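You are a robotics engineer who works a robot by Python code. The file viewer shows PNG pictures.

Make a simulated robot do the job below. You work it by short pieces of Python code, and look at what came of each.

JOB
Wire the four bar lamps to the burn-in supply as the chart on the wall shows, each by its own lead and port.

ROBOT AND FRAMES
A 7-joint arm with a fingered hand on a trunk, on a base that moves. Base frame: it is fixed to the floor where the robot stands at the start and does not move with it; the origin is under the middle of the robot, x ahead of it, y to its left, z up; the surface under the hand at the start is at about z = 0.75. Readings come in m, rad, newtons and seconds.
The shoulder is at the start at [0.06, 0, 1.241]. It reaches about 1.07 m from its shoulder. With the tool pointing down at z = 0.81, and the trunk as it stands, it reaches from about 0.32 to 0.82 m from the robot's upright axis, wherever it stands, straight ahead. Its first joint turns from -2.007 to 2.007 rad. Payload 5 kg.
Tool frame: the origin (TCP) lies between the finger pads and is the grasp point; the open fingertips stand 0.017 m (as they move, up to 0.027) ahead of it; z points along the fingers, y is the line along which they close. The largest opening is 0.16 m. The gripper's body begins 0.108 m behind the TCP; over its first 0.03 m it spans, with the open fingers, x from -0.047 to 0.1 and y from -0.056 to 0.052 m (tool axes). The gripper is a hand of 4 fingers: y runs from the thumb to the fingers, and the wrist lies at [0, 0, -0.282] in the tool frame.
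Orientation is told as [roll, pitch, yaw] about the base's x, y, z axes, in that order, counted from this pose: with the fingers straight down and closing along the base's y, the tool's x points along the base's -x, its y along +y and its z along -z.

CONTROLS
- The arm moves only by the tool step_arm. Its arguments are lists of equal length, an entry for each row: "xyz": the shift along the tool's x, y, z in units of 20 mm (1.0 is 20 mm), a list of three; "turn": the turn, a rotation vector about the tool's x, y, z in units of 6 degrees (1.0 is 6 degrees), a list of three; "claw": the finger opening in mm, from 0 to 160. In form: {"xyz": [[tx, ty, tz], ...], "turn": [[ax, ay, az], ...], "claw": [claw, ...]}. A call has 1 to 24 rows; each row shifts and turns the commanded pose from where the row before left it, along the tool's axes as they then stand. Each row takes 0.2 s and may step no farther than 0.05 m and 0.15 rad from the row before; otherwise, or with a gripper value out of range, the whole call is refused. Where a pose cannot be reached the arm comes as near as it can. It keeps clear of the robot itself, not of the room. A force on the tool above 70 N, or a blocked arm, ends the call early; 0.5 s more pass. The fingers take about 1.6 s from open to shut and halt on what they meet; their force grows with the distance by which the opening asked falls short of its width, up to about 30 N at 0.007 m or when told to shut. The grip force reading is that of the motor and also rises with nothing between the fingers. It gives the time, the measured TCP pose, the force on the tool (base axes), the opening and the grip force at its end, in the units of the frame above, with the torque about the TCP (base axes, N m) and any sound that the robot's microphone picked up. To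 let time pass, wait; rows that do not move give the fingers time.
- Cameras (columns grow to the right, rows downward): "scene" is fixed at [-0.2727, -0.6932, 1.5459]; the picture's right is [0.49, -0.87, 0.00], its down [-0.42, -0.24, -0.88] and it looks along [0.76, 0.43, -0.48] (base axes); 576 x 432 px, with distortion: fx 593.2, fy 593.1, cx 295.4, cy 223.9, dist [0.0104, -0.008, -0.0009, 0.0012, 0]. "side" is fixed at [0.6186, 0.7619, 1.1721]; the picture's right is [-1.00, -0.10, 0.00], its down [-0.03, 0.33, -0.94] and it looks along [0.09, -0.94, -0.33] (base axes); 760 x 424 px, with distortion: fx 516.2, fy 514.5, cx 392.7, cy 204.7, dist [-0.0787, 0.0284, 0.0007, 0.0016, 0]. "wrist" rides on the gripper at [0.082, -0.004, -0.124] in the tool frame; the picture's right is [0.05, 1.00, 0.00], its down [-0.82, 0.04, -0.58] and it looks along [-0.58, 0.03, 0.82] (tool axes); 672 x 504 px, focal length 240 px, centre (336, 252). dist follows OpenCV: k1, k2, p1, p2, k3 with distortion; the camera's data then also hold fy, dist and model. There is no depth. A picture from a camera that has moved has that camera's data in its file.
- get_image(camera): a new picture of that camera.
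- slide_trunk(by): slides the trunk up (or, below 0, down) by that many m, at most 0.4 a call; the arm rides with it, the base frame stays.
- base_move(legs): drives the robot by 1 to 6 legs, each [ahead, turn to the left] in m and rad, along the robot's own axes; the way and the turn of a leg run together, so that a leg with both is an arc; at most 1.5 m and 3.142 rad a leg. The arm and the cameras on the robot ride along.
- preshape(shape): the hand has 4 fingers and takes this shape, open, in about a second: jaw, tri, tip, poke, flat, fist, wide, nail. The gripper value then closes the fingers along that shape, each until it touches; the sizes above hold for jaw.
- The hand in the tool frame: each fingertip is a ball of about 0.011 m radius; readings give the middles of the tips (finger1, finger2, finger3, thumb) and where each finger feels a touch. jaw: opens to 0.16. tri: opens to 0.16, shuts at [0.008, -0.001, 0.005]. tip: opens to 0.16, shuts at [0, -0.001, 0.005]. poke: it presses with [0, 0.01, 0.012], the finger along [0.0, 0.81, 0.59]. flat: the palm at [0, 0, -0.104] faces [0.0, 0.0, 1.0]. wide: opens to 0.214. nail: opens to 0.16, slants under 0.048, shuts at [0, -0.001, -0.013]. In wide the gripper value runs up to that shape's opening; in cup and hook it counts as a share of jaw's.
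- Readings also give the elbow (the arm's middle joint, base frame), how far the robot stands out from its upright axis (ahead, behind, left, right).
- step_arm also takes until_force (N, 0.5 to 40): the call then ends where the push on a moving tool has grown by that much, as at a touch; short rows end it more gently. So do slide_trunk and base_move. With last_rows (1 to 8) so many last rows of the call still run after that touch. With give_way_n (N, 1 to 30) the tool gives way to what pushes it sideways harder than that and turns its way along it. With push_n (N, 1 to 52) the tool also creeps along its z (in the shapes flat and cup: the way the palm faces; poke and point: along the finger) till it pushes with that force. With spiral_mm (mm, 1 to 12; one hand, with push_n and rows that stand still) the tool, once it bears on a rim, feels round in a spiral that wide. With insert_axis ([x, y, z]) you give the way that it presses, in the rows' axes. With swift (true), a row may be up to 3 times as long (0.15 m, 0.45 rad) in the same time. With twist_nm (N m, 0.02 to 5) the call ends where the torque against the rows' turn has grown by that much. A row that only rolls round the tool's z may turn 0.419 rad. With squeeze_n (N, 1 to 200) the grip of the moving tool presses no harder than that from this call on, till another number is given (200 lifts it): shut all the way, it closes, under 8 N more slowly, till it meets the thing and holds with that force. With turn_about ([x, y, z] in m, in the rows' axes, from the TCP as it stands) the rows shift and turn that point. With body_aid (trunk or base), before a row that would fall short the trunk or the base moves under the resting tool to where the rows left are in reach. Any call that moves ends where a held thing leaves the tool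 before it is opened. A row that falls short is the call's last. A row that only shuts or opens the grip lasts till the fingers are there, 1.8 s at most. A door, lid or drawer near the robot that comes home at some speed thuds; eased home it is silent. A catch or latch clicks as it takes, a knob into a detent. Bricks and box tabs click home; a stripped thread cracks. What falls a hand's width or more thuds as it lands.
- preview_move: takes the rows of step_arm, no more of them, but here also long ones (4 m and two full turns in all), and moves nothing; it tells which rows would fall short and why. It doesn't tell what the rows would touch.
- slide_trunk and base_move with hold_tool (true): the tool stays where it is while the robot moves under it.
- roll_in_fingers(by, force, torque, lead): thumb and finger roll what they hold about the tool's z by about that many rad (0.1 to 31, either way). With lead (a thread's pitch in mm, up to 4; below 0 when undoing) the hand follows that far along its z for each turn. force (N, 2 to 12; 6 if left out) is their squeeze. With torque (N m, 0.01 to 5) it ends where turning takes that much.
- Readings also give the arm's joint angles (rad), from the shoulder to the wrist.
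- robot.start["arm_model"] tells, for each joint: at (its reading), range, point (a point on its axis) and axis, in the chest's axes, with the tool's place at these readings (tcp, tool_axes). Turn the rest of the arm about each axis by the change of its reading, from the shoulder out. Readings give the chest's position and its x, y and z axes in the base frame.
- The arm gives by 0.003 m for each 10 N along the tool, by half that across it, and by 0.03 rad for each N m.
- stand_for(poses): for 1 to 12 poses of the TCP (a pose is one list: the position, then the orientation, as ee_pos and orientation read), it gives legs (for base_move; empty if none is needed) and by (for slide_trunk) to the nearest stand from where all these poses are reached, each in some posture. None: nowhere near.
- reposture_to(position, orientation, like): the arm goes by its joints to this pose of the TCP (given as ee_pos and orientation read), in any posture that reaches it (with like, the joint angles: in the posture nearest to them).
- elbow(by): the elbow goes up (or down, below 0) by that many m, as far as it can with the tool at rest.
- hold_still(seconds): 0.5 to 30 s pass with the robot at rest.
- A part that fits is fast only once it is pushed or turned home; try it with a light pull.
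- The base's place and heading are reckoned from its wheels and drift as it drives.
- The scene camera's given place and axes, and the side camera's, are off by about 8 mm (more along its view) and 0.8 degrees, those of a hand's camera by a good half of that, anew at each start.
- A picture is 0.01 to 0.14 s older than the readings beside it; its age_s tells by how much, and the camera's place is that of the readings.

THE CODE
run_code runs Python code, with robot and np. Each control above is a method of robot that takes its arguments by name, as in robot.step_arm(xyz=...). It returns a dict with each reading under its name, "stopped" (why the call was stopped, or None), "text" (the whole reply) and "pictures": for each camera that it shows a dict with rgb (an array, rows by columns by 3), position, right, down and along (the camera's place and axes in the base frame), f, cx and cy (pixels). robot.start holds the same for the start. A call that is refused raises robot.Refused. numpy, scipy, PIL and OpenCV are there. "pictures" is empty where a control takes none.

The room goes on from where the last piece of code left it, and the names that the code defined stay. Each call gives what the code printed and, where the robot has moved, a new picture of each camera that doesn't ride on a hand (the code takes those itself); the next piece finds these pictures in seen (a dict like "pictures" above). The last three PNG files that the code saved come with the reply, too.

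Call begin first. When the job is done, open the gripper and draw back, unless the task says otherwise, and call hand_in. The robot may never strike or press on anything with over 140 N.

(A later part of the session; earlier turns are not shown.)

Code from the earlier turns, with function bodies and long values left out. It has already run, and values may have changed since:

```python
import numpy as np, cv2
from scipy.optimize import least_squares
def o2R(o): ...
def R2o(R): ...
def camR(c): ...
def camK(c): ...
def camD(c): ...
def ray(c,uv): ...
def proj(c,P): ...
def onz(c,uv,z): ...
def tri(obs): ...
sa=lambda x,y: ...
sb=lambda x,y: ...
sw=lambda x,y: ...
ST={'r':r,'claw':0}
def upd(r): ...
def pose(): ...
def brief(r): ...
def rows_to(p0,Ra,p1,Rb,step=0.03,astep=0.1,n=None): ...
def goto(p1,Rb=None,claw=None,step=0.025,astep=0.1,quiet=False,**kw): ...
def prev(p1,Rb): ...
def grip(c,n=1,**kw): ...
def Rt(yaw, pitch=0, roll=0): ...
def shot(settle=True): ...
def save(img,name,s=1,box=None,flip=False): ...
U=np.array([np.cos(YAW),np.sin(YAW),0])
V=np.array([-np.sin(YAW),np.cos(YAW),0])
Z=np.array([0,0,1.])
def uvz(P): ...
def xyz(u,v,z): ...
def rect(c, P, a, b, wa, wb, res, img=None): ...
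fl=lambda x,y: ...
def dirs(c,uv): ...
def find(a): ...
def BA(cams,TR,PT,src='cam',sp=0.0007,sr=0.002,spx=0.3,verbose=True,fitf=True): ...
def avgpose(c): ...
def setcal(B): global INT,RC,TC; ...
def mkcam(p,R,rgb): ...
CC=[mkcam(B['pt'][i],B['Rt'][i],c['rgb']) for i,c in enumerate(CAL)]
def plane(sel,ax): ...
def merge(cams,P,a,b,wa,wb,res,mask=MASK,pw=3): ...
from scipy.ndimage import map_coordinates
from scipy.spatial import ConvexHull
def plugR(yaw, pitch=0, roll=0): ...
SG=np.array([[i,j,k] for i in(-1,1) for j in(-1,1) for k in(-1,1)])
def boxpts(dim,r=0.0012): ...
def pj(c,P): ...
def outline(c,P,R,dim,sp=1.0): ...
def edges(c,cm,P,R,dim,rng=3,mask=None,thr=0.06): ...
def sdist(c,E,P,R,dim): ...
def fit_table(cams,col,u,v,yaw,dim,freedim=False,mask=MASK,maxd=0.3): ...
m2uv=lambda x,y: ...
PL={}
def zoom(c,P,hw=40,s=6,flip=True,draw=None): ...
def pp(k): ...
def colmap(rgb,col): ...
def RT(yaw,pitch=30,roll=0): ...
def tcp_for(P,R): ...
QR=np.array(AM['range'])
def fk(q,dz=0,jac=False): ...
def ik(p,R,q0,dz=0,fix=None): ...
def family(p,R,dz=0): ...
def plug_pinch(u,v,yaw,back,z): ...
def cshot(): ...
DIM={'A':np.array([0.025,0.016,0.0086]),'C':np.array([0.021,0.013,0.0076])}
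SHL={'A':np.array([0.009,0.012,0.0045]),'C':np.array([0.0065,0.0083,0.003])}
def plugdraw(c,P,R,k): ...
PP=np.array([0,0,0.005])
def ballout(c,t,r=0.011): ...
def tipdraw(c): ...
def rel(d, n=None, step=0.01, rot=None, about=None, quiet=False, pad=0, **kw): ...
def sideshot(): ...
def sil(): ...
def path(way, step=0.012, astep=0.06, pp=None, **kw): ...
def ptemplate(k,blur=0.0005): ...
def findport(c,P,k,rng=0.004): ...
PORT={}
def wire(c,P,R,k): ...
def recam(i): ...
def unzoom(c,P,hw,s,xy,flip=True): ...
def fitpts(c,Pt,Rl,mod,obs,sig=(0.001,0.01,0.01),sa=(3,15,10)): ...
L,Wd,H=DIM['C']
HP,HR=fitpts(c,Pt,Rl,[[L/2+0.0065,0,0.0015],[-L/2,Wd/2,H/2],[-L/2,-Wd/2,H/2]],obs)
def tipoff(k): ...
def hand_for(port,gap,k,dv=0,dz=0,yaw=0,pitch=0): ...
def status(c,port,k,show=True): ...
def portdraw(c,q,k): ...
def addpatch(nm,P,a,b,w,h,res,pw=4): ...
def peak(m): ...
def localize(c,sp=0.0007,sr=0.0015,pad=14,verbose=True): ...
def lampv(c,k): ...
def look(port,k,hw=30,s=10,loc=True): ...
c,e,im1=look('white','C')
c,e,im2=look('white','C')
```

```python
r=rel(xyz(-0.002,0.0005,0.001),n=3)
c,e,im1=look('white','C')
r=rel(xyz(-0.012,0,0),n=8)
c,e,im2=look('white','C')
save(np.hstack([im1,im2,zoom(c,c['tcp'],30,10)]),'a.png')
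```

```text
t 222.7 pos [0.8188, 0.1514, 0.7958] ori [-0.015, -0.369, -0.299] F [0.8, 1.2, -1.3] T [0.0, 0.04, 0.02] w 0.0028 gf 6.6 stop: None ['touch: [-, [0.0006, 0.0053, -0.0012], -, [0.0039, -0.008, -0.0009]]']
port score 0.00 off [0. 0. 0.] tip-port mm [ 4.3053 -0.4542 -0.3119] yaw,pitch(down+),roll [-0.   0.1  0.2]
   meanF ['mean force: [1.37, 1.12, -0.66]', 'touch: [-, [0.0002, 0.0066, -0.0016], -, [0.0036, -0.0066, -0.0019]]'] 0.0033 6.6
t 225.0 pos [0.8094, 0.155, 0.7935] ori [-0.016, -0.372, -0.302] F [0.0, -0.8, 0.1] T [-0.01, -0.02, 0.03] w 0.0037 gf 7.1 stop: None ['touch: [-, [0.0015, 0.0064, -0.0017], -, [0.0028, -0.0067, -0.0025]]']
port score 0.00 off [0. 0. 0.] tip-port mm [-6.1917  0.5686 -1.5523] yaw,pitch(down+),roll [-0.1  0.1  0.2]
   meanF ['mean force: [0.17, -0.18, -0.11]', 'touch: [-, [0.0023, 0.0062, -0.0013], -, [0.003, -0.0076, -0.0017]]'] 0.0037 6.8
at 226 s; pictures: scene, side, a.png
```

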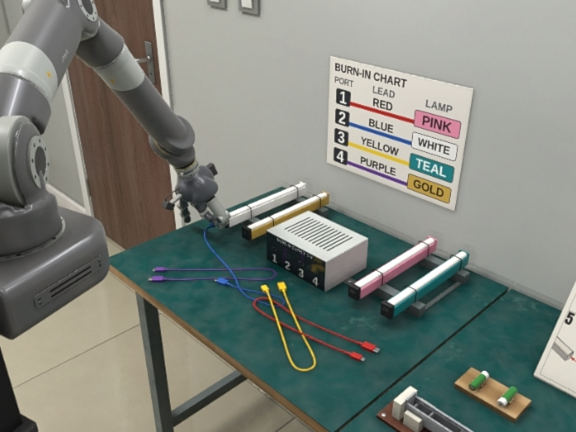

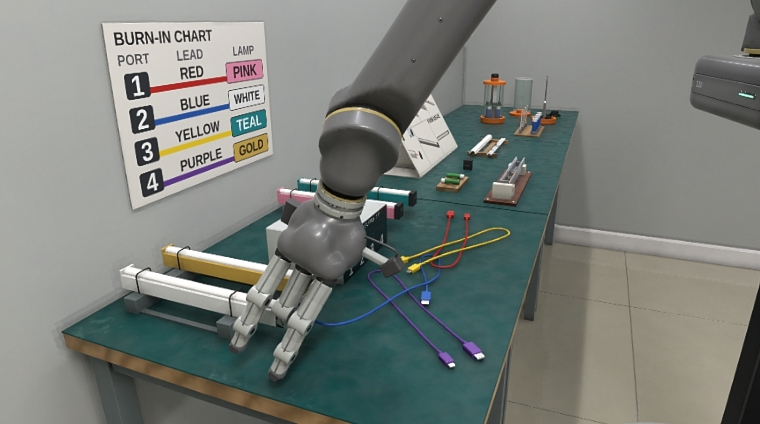

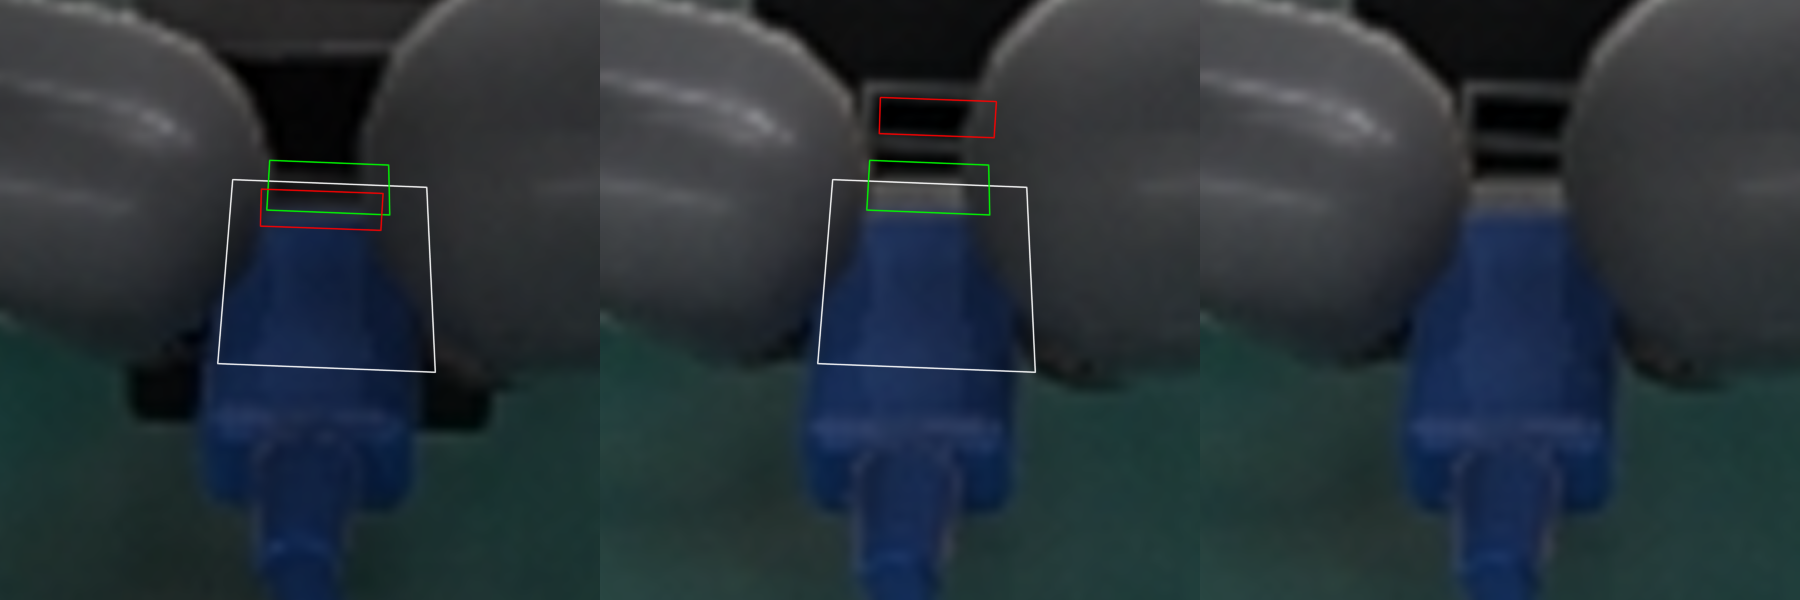

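```python
def RV(yaw,th,roll=0): return RT(yaw+180,-th,roll)
print(RV(0,70))
def family2(p,R,dz=0):
    out=[]
    for q3 in (-1,-0.5,0,0.5,1):
        for s in ([0,0.8,q3,2,0,-1.5,2],[0,0.8,q3,2,2.5,1.5,-1],[0,0.8,q3,2,-2.5,1.5,-1],[0,0.8,q3,2,-1,-1.5,2]):
            q=ik(p,R,s,dz,fix=2)
            if q is None: continue
            q=(q+np.pi)%(2*np.pi)-np.pi
            if q[3]>0 and q[1]>-0.3 and not any(np.abs(q-o).max()<0.1 for o in out): out.append(q)
    return out
for dz in (0,-0.2):
  for k in ('white','p2','teal'):
    R=RV(0,70);p1=PORT[k]-U*0.03-R@PP;print(k,dz)
    for q in family2(p1,R,dz):
        if ((q>QR[:,0])&(q<QR[:,1])).all() and abs(q[2])<0.6: pts=fk(q,dz,True)[3];print(q.round(2),'elbow',pts[3].round(2),'wrist',pts[5].round(2))
```

```text
[[ 0.3294 -0.2689  0.9051]
 [-0.092  -0.9632 -0.2527]
 [ 0.9397  0.     -0.342 ]]
white 0
[-1.    1.48 -0.5   1.72  1.3  -0.91  2.1 ] elbow [0.37 0.32 1.24] wrist [0.54 0.23 0.89]
[-1.01  1.48 -0.5   1.72 -2.33  0.91 -1.52] elbow [0.37 0.32 1.24] wrist [0.54 0.23 0.89]
[-0.53  1.35  0.    1.72  1.21 -1.39  1.91] elbow [0.48 0.19 1.28] wrist [0.54 0.23 0.89]
[-0.53  1.35  0.    1.72 -2.72  1.39 -2.02] elbow [0.48 0.19 1.28] wrist [0.54 0.23 0.89]
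[-0.05  1.48  0.5   1.72  1.03 -1.77  1.67] elbow [0.54 0.04 1.24] wrist [0.54 0.23 0.89]
p2 0
[-0.61  1.52 -0.5   2.05  0.93 -1.46  2.67] elbow [0.48 0.21 1.22] wrist [ 0.47 -0.01  0.89]
[ 0.03  1.35  0.    2.05  0.78 -1.78  2.18] elbow [ 0.54 -0.01  1.28] wrist [ 0.47 -0.01  0.89]
[ 0.03  1.35  0.    2.05  2.82  1.78 -2.06] elbow [ 0.54 -0.01  1.28] wrist [ 0.47 -0.01  0.89]
[ 0.68  1.52  0.5   2.05  0.43 -1.82  1.55] elbow [ 0.46 -0.23  1.22] wrist [ 0.47 -0.01  0.89]
[ 0.68  1.52  0.5   2.05  2.43  1.82 -2.73] elbow [ 0.46 -0.23  1.22] wrist [ 0.47 -0.01  0.89]
teal 0
[ 0.31  1.49 -0.5   1.91  0.36 -1.88  2.63] elbow [ 0.51 -0.14  1.24] wrist [ 0.39 -0.29  0.89]
[ 0.31  1.49 -0.5   1.91  2.31  1.88 -1.71] elbow [ 0.51 -0.14  1.24] wrist [ 0.39 -0.29  0.89]
[ 0.87  1.34  0.    1.91 -0.12 -1.57  1.97] elbow [ 0.4  -0.3   1.29] wrist [ 0.39 -0.29  0.89]
[ 0.87  1.34  0.    1.91  2.1   1.57 -2.1 ] elbow [ 0.4  -0.3   1.29] wrist [ 0.39 -0.29  0.89]
[ 1.44  1.49  0.5   1.91 -0.49 -1.11  1.33] elbow [ 0.22 -0.38  1.24] wrist [ 0.39 -0.29  0.89]
[ 1.44  1.49  0.5   1.91  2.05  1.11 -2.42] elbow [ 0.22 -0.38  1.24] wrist [ 0.39 -0.29  0.89]
white -0.2
[-0.97  0.94 -0.5   2.04  1.18 -0.9   1.87] elbow [0.35 0.26 1.24] wrist [0.54 0.23 0.89]
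[-0.97  0.94 -0.5   2.04 -2.44  0.9  -1.74] elbow [0.35 0.26 1.24] wrist [0.54 0.23 0.89]
[-0.53  0.85  0.    2.04  1.23 -1.24  1.71] elbow [0.42 0.16 1.26] wrist [0.54 0.23 0.89]
[-0.53  0.85  0.    2.04 -2.6   1.24 -2.12] elbow [0.42 0.16 1.26] wrist [0.54 0.23 0.89]
[-0.08  0.94  0.5   2.04  1.22 -1.57  1.57] elbow [0.48 0.05 1.24] wrist [0.54 0.23 0.89]
[-0.08  0.94  0.5   2.04 -2.84  1.57 -2.5 ] elbow [0.48 0.05 1.24] wrist [0.54 0.23 0.89]
p2 -0.2
[-0.48  0.87 -0.5   2.4   0.64 -1.37  2.37] elbow [0.44 0.13 1.26] wrist [ 0.47 -0.01  0.89]
[ 0.03  0.77  0.    2.4   0.67 -1.49  2.01] elbow [ 0.45 -0.01  1.29] wrist [ 0.47 -0.01  0.89]
[ 0.55  0.87  0.5   2.4   0.66 -1.6   1.67] elbow [ 0.43 -0.15  1.26] wrist [ 0.47 -0.01  0.89]
[ 0.55  0.87  0.5   2.4   2.85  1.6  -2.43] elbow [ 0.43 -0.15  1.26] wrist [ 0.47 -0.01  0.89]
teal -0.2
[ 0.39  0.89 -0.5   2.25 -0.06 -1.61  2.43] elbow [ 0.44 -0.14  1.25] wrist [ 0.39 -0.29  0.89]
[ 0.39  0.89 -0.5   2.25  2.12  1.61 -1.67] elbow [ 0.44 -0.14  1.25] wrist [ 0.39 -0.29  0.89]
[ 0.87  0.8   0.    2.25 -0.24 -1.35  2.01] elbow [ 0.34 -0.23  1.28] wrist [ 0.39 -0.29  0.89]
[ 0.87  0.8   0.    2.25  2.14  1.35 -1.89] elbow [ 0.34 -0.23  1.28] wrist [ 0.39 -0.29  0.89]
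[ 1.36  0.89  0.5   2.25 -0.34 -1.08  1.58] elbow [ 0.24 -0.31  1.25] wrist [ 0.39 -0.29  0.89]
[ 1.36  0.89  0.5   2.25  2.22  1.08 -2.15] elbow [ 0.24 -0.31  1.25] wrist [ 0.39 -0.29  0.89]
at 226 s; pictures: none, as the robot has not moved
```

```python
obs=np.array([unzoom(c,c['tcp'],30,10,p) for p in [(316,174),(200,436),(420,446)]])
HP,HR=fitpts(c,HP-HR[:,0]*0.0015,HR,[[L/2+0.0065,0,0.0015],[-L/2,Wd/2,H/2],[-L/2,-Wd/2,H/2]],obs)
def hand_at(P,Rp): R=Rp@HR.T;return P-R@HP,R
# lamp top height from the calibration views
for z in (0.806,0.808,0.810): print(z,uvz(onz(CC[12],fl(582,533),z)),uvz(onz(CC[16],fl(822,254),z)))
p1,R=hand_at(xyz(0.725,0.3643,0.825),plugR(0));r=goto(p1,R,step=0.008,astep=0.03)
p1,R=hand_at(xyz(0.795,0.3643,0.822),plugR(0));r=goto(p1,R,step=0.008,astep=0.03)
c=localize(cshot());print(uvz(c['tcp']+c['R']@HP))
save(zoom(c,c['tcp'],100,5,draw=wire(c,c['tcp']+c['R']@HP,c['R']@HR,'C')),'a.png')
```

```text
d [-0.3265  0.836  -2.1851] [ 0.4801 -8.6769  0.1714] res [-0.  -0.  -0.5 -0.1  0.5  0.1]
0.806 [0.7725 0.3653 0.806 ] [0.771  0.3655 0.806 ]
0.808 [0.7689 0.3645 0.808 ] [0.7673 0.3641 0.808 ]
0.81 [0.7654 0.3636 0.81  ] [0.7636 0.3627 0.81  ]
t 227.0 pos [0.799, 0.1578, 0.831] ori [-0.035, -0.222, -0.295] F [-0.4, -0.7, 0.2] T [-0.01, 0.03, 0.03] w 0.0038 gf 6.6 stop: None ['touch: [-, [0.0031, 0.0042, -0.0016], -, [0.0045, -0.0072, -0.0013]]']
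t 229.3 pos [0.8675, 0.135, 0.8212] ori [-0.035, -0.219, -0.297] F [-0.5, 0.1, 0.8] T [0.01, 0.01, 0.03] w 0.0038 gf 7.3 stop: None ['touch: [-, [0.0033, 0.0048, -0.0027], -, [0.0047, -0.0084, -0.002]]']
loc ['d1', 'white', 'gold', 'ch', 'ch', 'ch'] shift uvz [-0.58 -0.75  1.08] rms px 0.14
[0.7955 0.3623 0.8206]
at 230 s; pictures: scene, side, a.png
```

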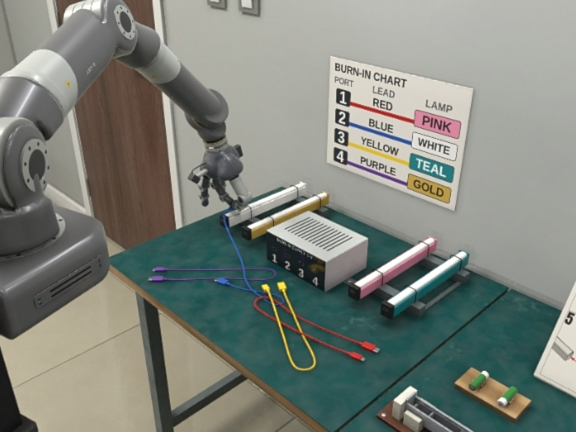

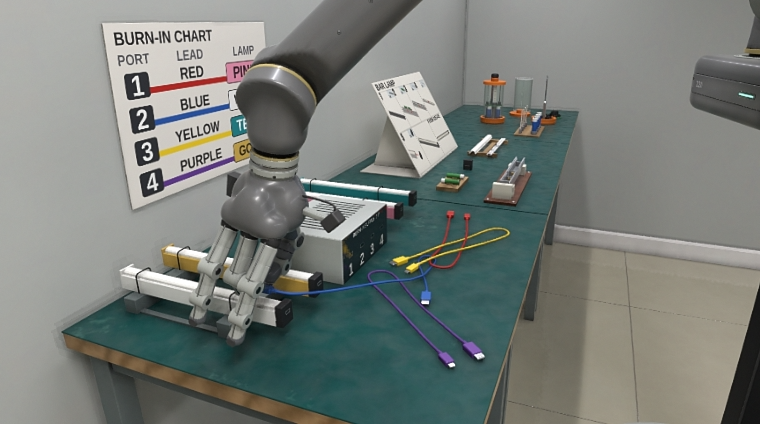

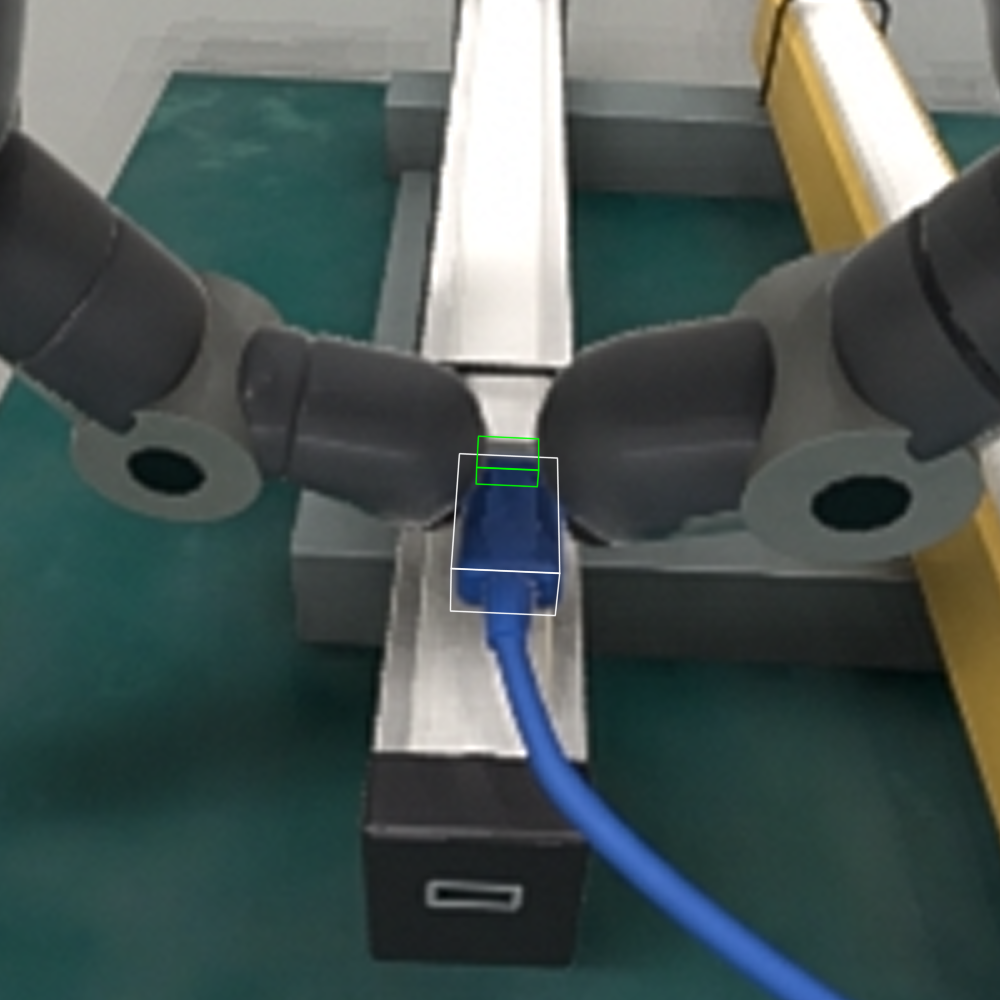

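```python
def ppath(way,**kw): return path([(xyz(*p),plugR(y)@HR.T) for p,y in way],pp=HP,**kw)
r=ppath([((0.73,0.37,0.825),20),((0.62,0.42,0.80),75),((0.56,0.47,0.79),100),((0.66,0.44,0.79),40),((0.72,0.39,0.80),0),((0.735,0.38,0.826),0),((0.805,0.37,0.826),0),((0.785,0.3643,0.820),0)])
c=localize(cshot());print(uvz(c['tcp']+c['R']@HP))
save(c['rgb'],'w.png',2,flip=True)
```

```text
t 245.4 pos [0.8543, 0.1399, 0.8264] ori [-0.028, -0.222, -0.293] F [-0.4, 0.5, 0.1] T [0.02, 0.0, -0.01] w 0.0031 gf 6.1 stop: None ['touch: [-, [0.0031, 0.0048, 0.0], -, [0.0046, -0.0078, -0.0013]]']
q [-0.445, 1.185, -0.333, 1.227, 0.099, 0.695, -1.333]
loc ['d1', 'p1', 'white', 'gold', 'ch', 'ch', 'ch'] shift uvz [-0.89 -0.47 -0.14] rms px 0.23
[0.7813 0.3631 0.823 ]
at 246 s; pictures: scene, side, w.png
```

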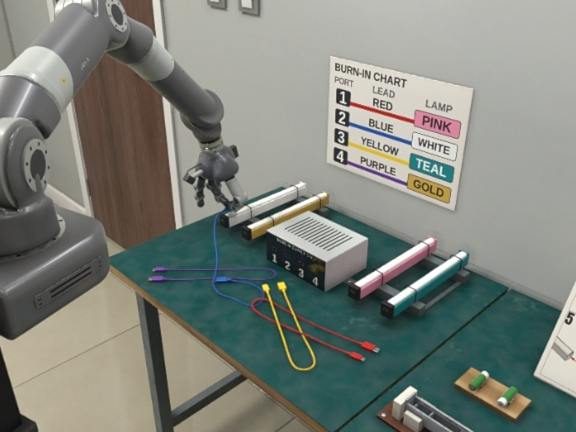

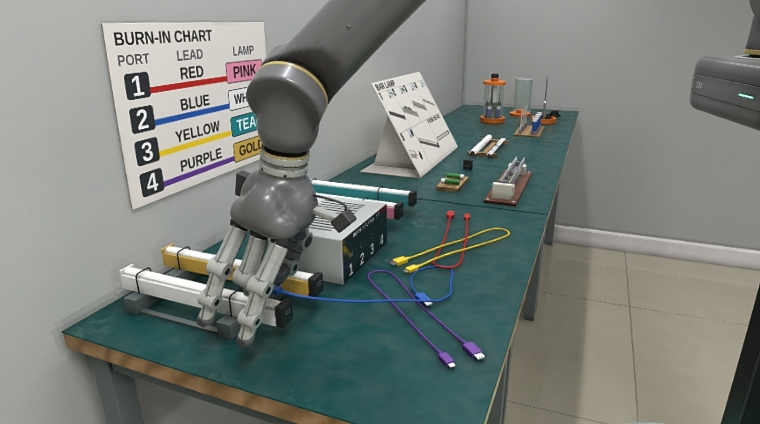

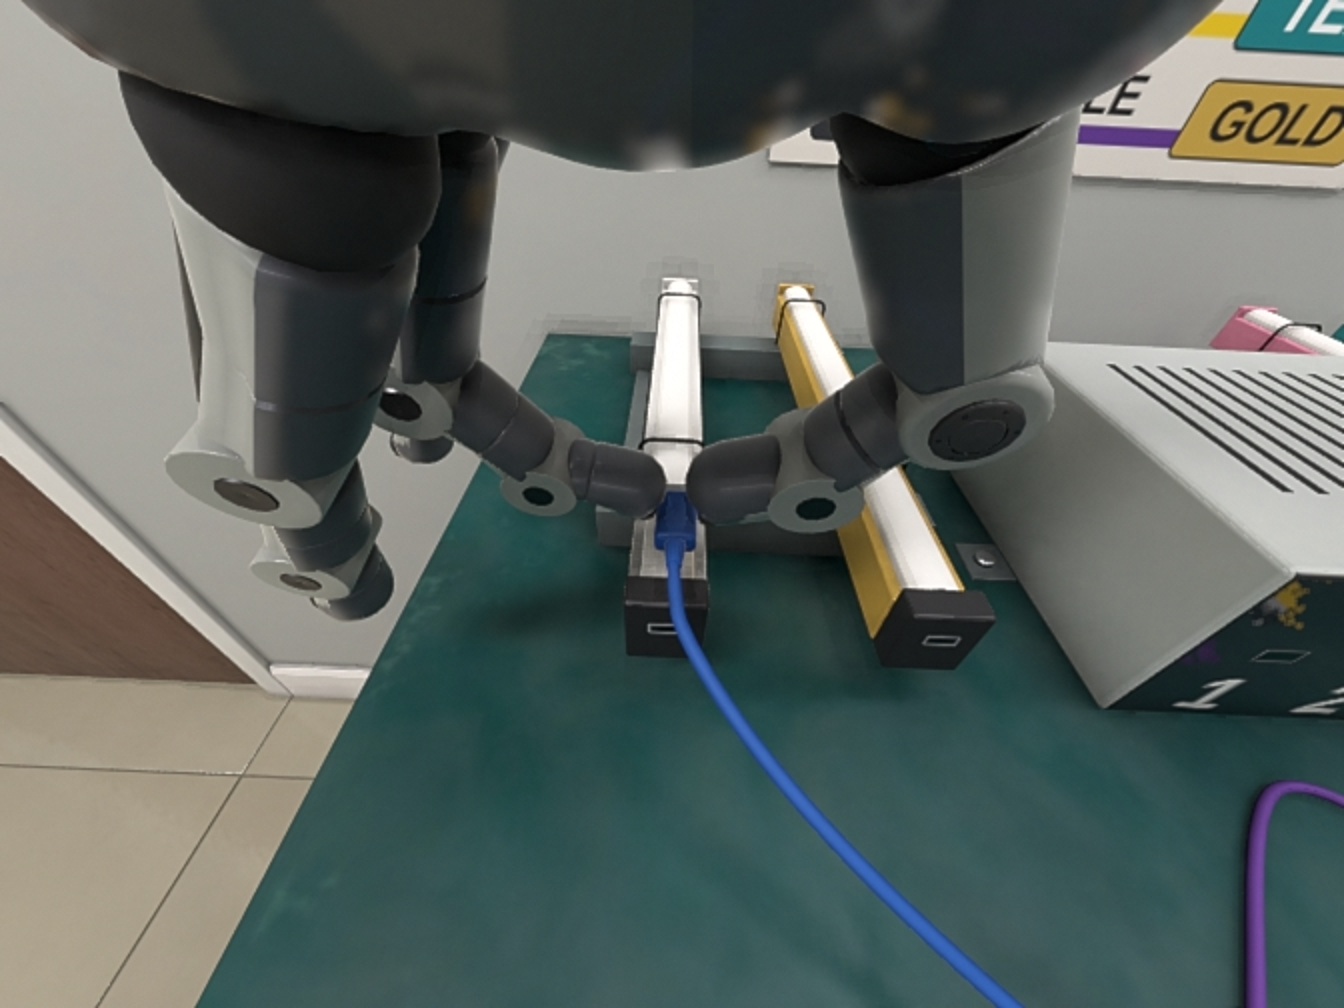

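```python
r=rel(xyz(0.002,0.001,-0.005),n=4)
r=rel(xyz(0,0,-0.008),n=10,until_force=2)
c=localize(cshot());print(uvz(c['tcp']+c['R']@HP),uvz(c['tcp']+c['R']@np.array([0,0,0])));brief(ST['r'])
save(zoom(c,c['tcp'],60,8),'a.png')
```

```text
t 247.0 pos [0.8571, 0.1401, 0.8177] ori [-0.026, -0.219, -0.292] F [0.6, 0.5, 0.3] T [-0.01, -0.02, -0.01] w 0.0031 gf 6.7 stop: None ['touch: [-, [0.0029, 0.0045, -0.0011], -, [0.0036, -0.0078, -0.0005]]']
t 249.5 pos [0.8604, 0.1401, 0.8114] ori [-0.027, -0.221, -0.293] F [-0.2, 0.6, 1.1] T [-0.01, 0.01, 0.0] w 0.0039 gf 7.1 stop: stopped in row 10: the force on the tool changed by as much as was asked; the commanded pose now lies on the row's line, as far along as the tool got ['touch: [-, [0.002, 0.0052, -0.0013], -, [0.0024, -0.0075, -0.0021]]', "stopped in row 10: the force on the tool changed by as much as was asked; the commanded pose now lies on the row's line, as far along as the tool got"]
loc ['d1', 'gold', 'ch', 'ch'] shift uvz [-0.96 -0.36  0.49] rms px 0.08
[0.786  0.3655 0.81  ] [0.7894 0.3663 0.8123]
t 250.0 pos [0.8604, 0.1401, 0.8114] ori [-0.027, -0.221, -0.293] F [1.0, -0.1, -0.3] T [0.01, -0.01, 0.0] w 0.0039 gf 6.6 stop: None ['mean force: [-0.19, 0.22, 0.48]', 'touch: [-, [0.0024, 0.0043, -0.0021], -, [0.0031, -0.0083, -0.0016]]']
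at 250 s; pictures: scene, side, a.png
```

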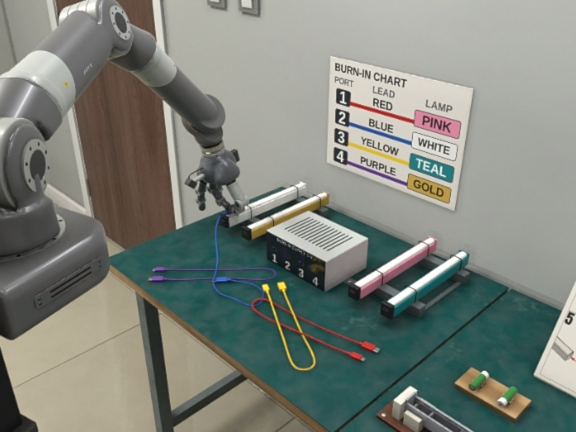

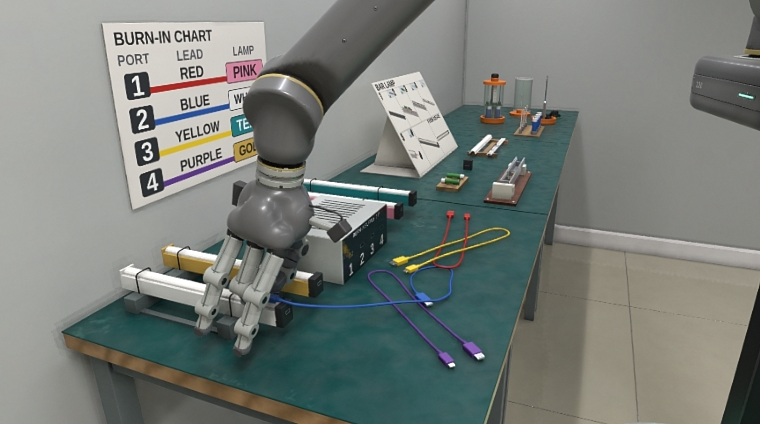

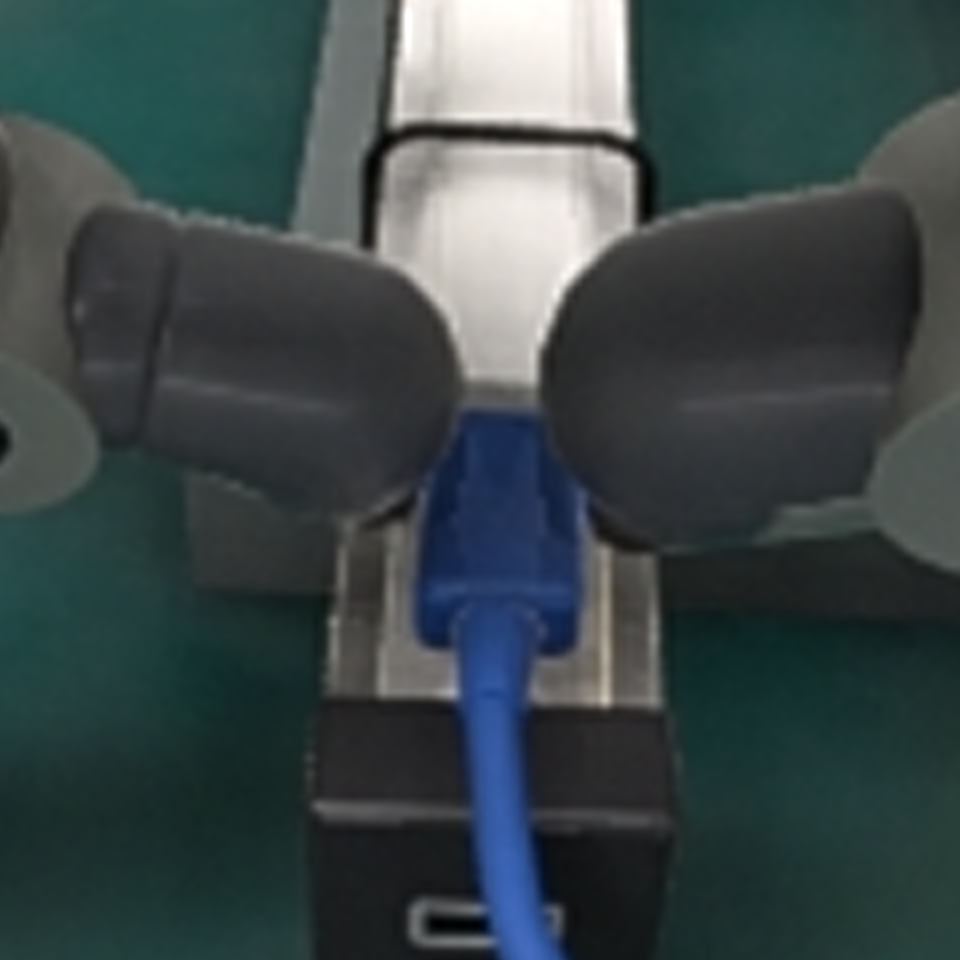

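```python
ims=[]
for cl in (9,15):
    r=grip(cl,n=3);c=cshot();brief(ST['r']);ims.append(zoom(c,c['tcp'],60,6))
save(np.hstack(ims),'a.png')
```

```text
t 251.7 pos [0.8605, 0.14, 0.8112] ori [-0.027, -0.219, -0.292] F [-1.1, 0.1, 0.4] T [0.01, 0.01, -0.03] w 0.009 gf 0.1 stop: None ['mean force: [-0.29, 0.09, -0.13]']
t 253.2 pos [0.8605, 0.14, 0.8112] ori [-0.027, -0.221, -0.292] F [0.4, -0.2, -0.4] T [0.01, -0.04, 0.02] w 0.0155 gf 0.1 stop: None ['mean force: [0.03, 0.02, -0.2]']
at 253 s; pictures: scene, side, a.png
```

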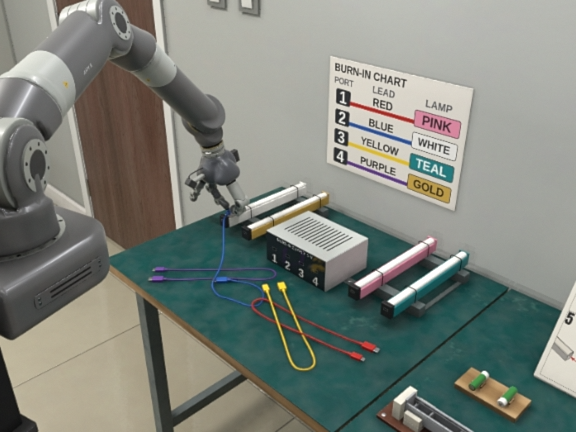

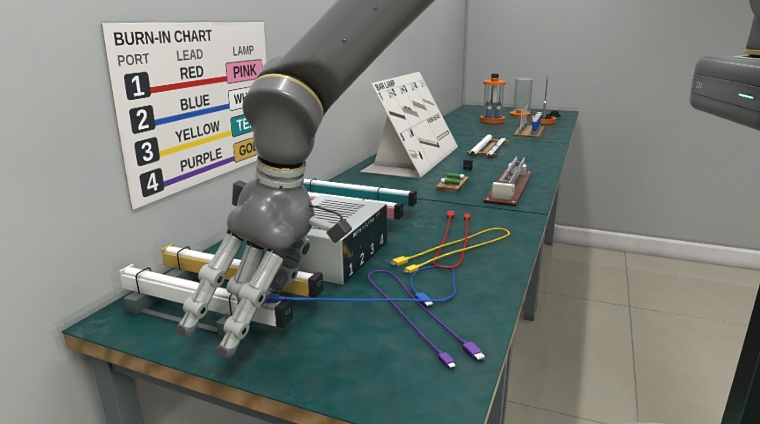

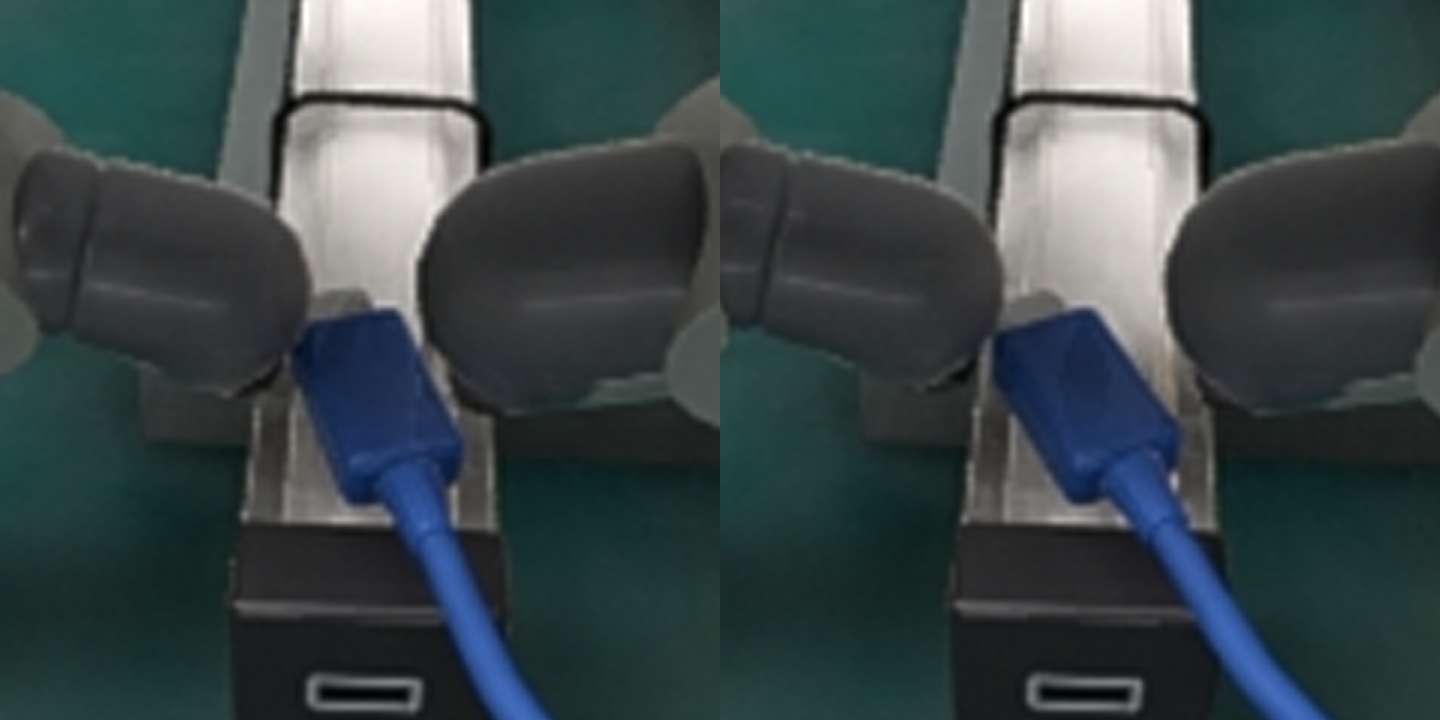

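```python
r=grip(24,n=2,squeeze_n=200);c1=localize(cshot())
r=rel([0,0,0.03],n=5);c2=localize(cshot())
r=rel(-U*0.03+Z*0.03+V*0.03,n=4);c3=localize(cshot())
def fit3d(cams,col,P,yaw,pitch,roll,k,sig=(5,5,5,20,10,10),mask=None,rngs=(6,3,2,2),thr=0.06):
    x0=np.r_[uvz(P)*1000,yaw,pitch,roll];x=x0.copy();cms=[colmap(c['rgb'],col) for c in cams]
    g=lambda x:(xyz(*(x[:3]/1000)),plugR(*x[3:]),DIM[k])
    for rng in rngs:
        Es=[edges(c,cm,*g(x),rng,mask,thr) for c,cm in zip(cams,cms)]
        f=lambda x:np.concatenate([sdist(c,E,*g(x)) for c,E in zip(cams,Es) if len(E)>10]+[(x-x0)/sig])
        s=least_squares(f,x,loss='cauchy',f_scale=0.5,diff_step=1e-5,x_scale=[1,1,1,3,3,3]) if False else least_squares(lambda d:f(x+d),np.zeros(6),loss='cauchy',f_scale=0.5)
        x=x+s.x
    print(col,k,x.round(1),[len(E) for E in Es],'med',np.median(np.abs(s.fun)).round(2));return x
def xP(x): return xyz(*(x[:3]/1000)),plugR(*x[3:])
x=fit3d([c1,c2,c3],'blu',xyz(0.781,0.364,0.811),28,0,0,'C')
save(np.hstack([zoom(cc,xP(x)[0],40,7,draw=wire(cc,*xP(x),'C')) for cc in (c1,c2,c3)]),'a.png')
```

```text
loc ['d1', 'white', 'gold', 'ch', 'ch'] shift uvz [-0.8  -0.57  0.29] rms px 0.12
t 256.1 pos [0.8575, 0.14, 0.841] ori [-0.027, -0.219, -0.292] F [0.3, 0.0, -0.1] T [0.01, 0.01, 0.01] w 0.0233 gf 0.0 stop: None []
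loc ['d1', 'p1', 'd2', 'white', 'gold', 'ch', 'ch', 'ch'] shift uvz [ 0.33 -0.31  0.52] rms px 0.27
t 257.8 pos [0.8379, 0.1763, 0.873] ori [-0.027, -0.221, -0.292] F [-0.5, 0.2, -0.2] T [0.0, 0.01, 0.01] w 0.0233 gf 0.2 stop: None []
loc ['d1', 'p1', 'd2', 'p2', 'white', 'gold', 'ch', 'ch', 'ch', 'ch', 'ch', 'vent'] shift uvz [ 0.03 -0.39 -0.19] rms px 0.56
blu C [786.7 365.7 808.3  24.8  -6.  -19.9] [81, 80, 67] med 0.23
at 258 s; pictures: scene, side, a.png
```

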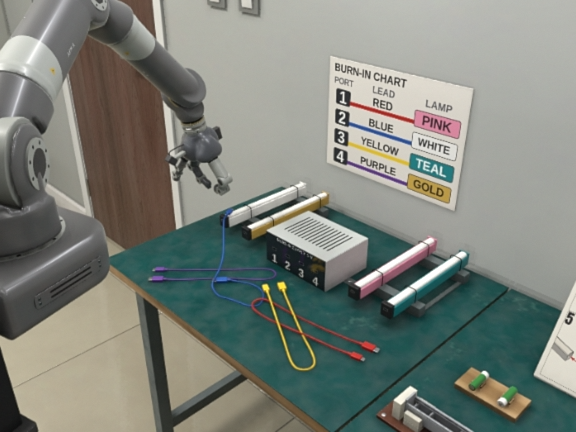

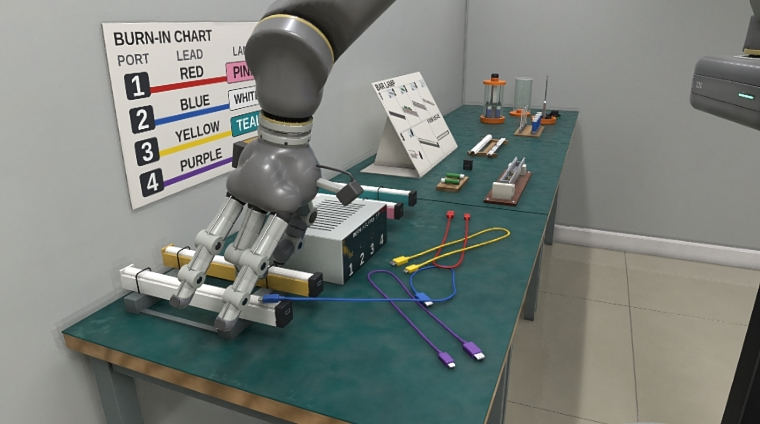

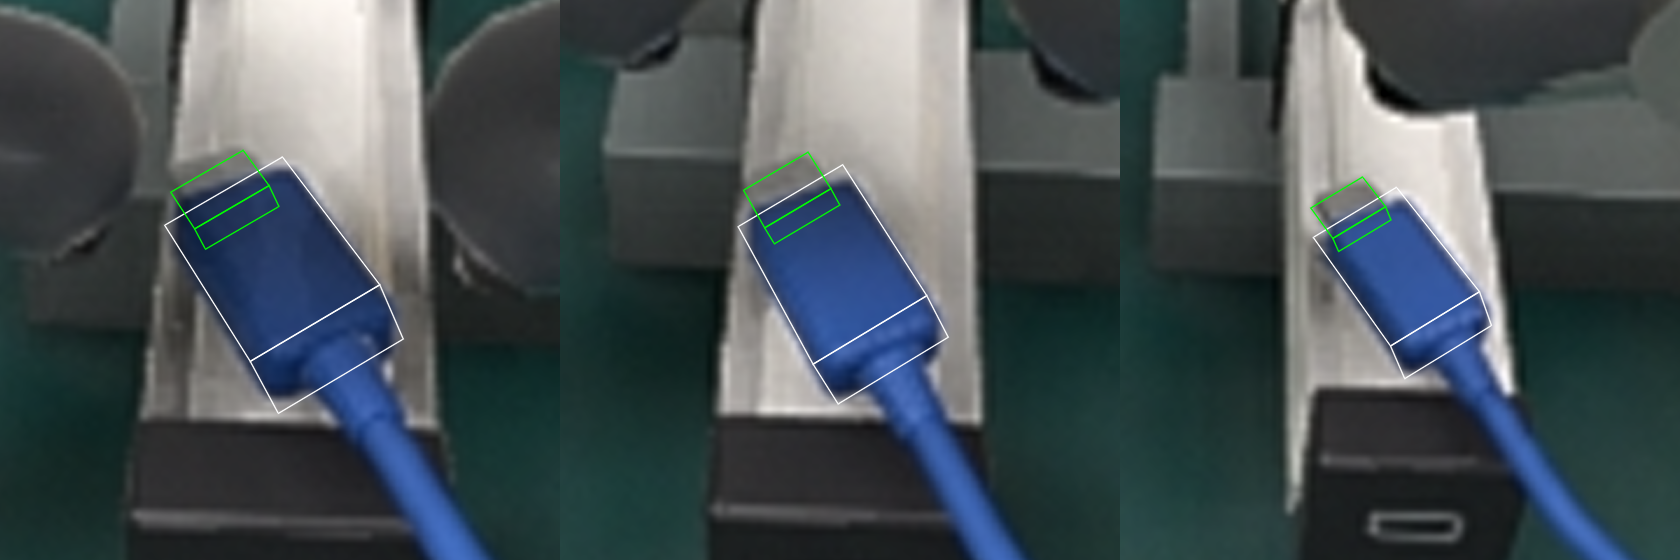

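```python
x=fit3d([c1,c2,c3],'blu',xyz(0.784,0.365,0.8105),30,0,0,'C',sig=(5,5,5,20,0.3,0.3))
save(np.hstack([zoom(cc,xP(x)[0],40,7,draw=wire(cc,*xP(x),'C')) for cc in (c1,c2,c3)]),'a.png')
r=upd(robot.preshape(shape='tip'));grip(24)
P,Rp=xP(x);R=RT(x[3],30);Pg=P-Rp[:,0]*0.004
r=goto(Pg+Z*0.05-R@PP,R,quiet=True)
r=goto(Pg+Z*0.018-R@PP,R,step=0.01)
c4=localize(cshot());x=fit3d([c1,c2,c3,c4],'blu',P,x[3],0,0,'C',sig=(5,5,5,20,3,3))
print(xP(x)[1].T@(c4['tcp']+c4['R']@PP-xP(x)[0])*1000)
save(zoom(c4,xP(x)[0],60,7,draw=wire(c4,*xP(x),'C')+tipdraw(c4)),'b.png')
```

```text
blu C [788.4 365.4 806.1  26.9  -0.   -0. ] [88, 80, 67] med 0.4
t 265.5 pos [0.8523, 0.1338, 0.8289] ori [0.002, -0.521, 0.201] F [0.6, 0.1, -0.2] T [-0.01, -0.01, 0.03] w 0.0234 gf 0.1 stop: None []
loc ['white', 'gold', 'ch', 'ch', 'ch', 'ch'] shift uvz [-0.4  -0.15 -0.74] rms px 1.14
blu C [785.3 365.9 810.   26.3  -1.5 -17.6] [87, 81, 68, 49] med 0.37
[ -2.1256 -10.3159  11.0958]
at 266 s; pictures: scene, side, a.png, b.png
```

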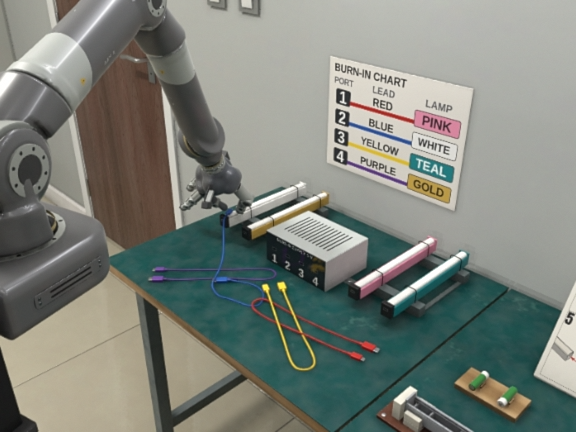

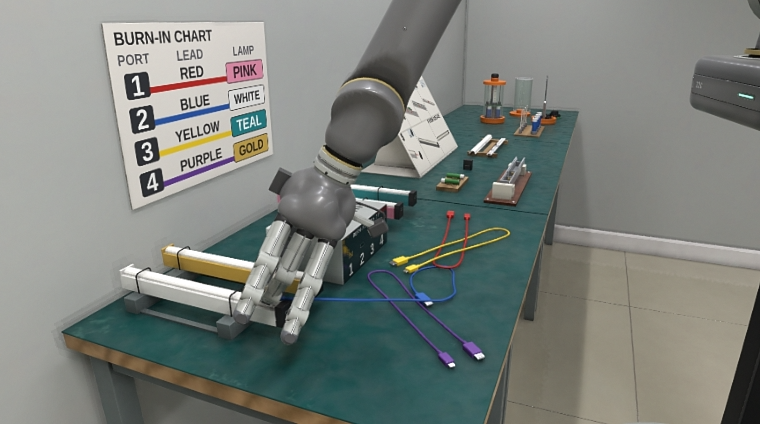

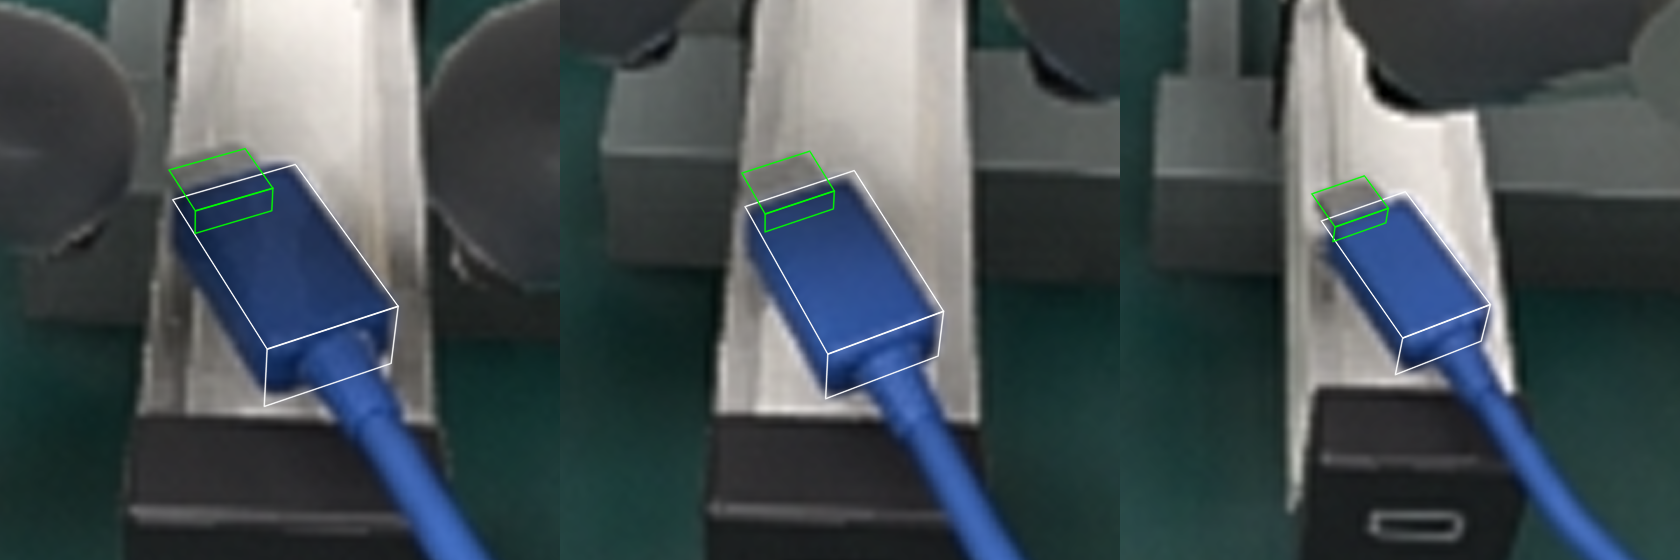

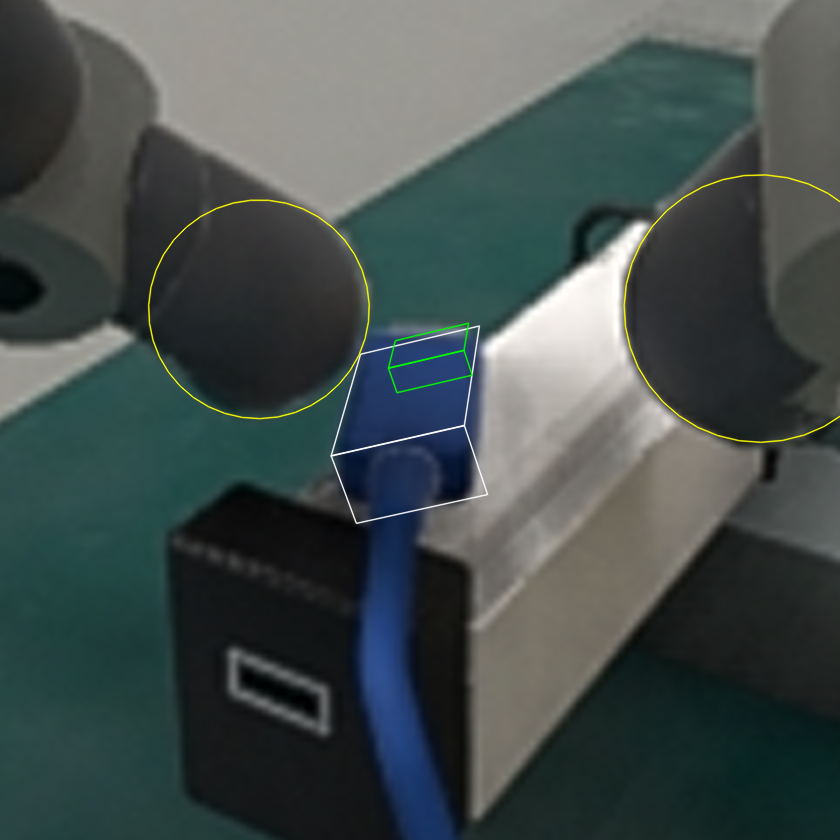

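```python
def colmap(rgb,col):
    f=cv2.GaussianBlur(rgb.astype('f4'),(0,0),0.5);r,g,b=f[...,0],f[...,1],f[...,2];s=r+g+b+40
    return {'pur':((r+b)/2-g)/s,'blu':(b-g)/s,'yel':((r+g)/2-b)/s*0.7,'red':(r-g)/s*0.7}[col]
def edges(c,cm,P,R,dim,rng=3,mask=None,thr=0.06):
    q,n=outline(c,P,R,dim);s=np.arange(-rng-2,rng+2.01,0.25);G=q[:,None]+n[:,None]*s[None,:,None]
    val=map_coordinates(cm,[G[...,1],G[...,0]],order=1,mode='nearest');E=[]
    rgb=np.stack([map_coordinates(c['rgb'][...,k].astype('f4'),[G[...,1],G[...,0]],order=1,mode='nearest') for k in range(3)],-1)
    # skip where boot, shell or fingertips may cover the outline
    k_='A' if dim[0]>0.023 else 'C'
    bo=pj(c,P+np.outer(-dim[0]/2-np.linspace(0,0.02,12),R[:,0]));rb=0.0042*c['f']/np.linalg.norm(P-c['position'])
    toward=(c['position']-P)@R[:,0]>0
    sh=pj(c,P+R[:,0]*(dim[0]+SHL[k_][0])/2+(SG*SHL[k_]/2)@R.T);eq=ConvexHull(sh).equations
    balls=[]
    if c.get('tips') is not None:
        for i,r_ in((1,0.011),(3,0.013)):
            Pb=c['tcp']+c['R']@c['tips'][i];balls.append((pj(c,Pb)[0],r_*c['f']/((Pb-c['position'])@c['along'])+1.5))
    for i in range(len(q)):
        if not(3<q[i,0]<668 and 3<q[i,1]<500): continue
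        if mask is not None and mask[int(q[i,1]),int(q[i,0])]==0: continue
        if np.linalg.norm(bo-q[i],axis=1).min()<rb: continue
        if toward and (eq[:,:2]@q[i]+eq[:,2]).max()<1: continue
        if any(np.linalg.norm(q[i]-b)<r_ for b,r_ in balls): continue
        g=-np.gradient(val[i]);g=np.convolve(g,np.ones(5)/5,'same');k=8+g[8:-8].argmax()
        if val[i,k-6]-val[i,k+6]<thr or k==8 or k==len(s)-9: continue
        a,b=rgb[i,k-8],rgb[i,k+8];t=(rgb[i,k-8:k+9]-b)@(a-b)/((a-b)@(a-b))
        E.append(q[i]+n[i]*(s[k-8]+0.25*(t.clip(0,1).sum()-0.5)))
    return np.array(E).reshape(-1,2)
for k in ('yelA','yelC','redA','redC','bluA','bluC','purA','purC'):
    xx=PL[k];fit_table(CC,k[:3],xx[0]/1000,xx[1]/1000,xx[2],(0.025,0.016,0.009) if k[3]=='A' else (0.021,0.013,0.008),freedim=True)
x=fit3d([c1,c2,c3,c4],'blu',xyz(0.783,0.3655,0.812),28,0,0,'C',sig=(5,5,5,20,3,3))
save(np.hstack([zoom(cc,xP(x)[0],30,7,draw=wire(cc,*xP(x),'C')) for cc in (c1,c2,c3,c4)]),'a.png')
```

```text
yel [700.2411  76.6844  60.3808  25.8586  16.1348   8.1996   1.3039] views 10 med 0.17
yel [663.9414  96.6197  63.0196  21.4292  13.2807   6.4681   2.6126] views 12 med 0.2
red [ 679.4199 -198.0124  -79.4155   24.806    15.4762    9.1761   -0.2123] views 3 med 0.08
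red [ 639.9345 -197.7986  -78.8026   20.6805   12.6985    7.9047   -0.0294] views 3 med 0.14
blu [589.0237 179.2165 115.5101  25.0911  15.3209   8.9728   0.3545] views 9 med 0.29
blu [550.3821 162.2739 113.7809  20.9958  12.39     4.9154   3.8375] views 5 med 0.21
pur [512.5213 302.7776 136.9932  25.6325  15.1023   5.7891   3.8978] views 3 med 0.27
pur [539.7534 334.7801 136.4162  21.4476  12.3365   6.5052   2.1099] views 4 med 0.23
blu C [784.4 365.7 810.8  26.6  -0.8  -7.1] [88, 81, 66, 54] med 0.31
at 266 s; pictures: a.png
```

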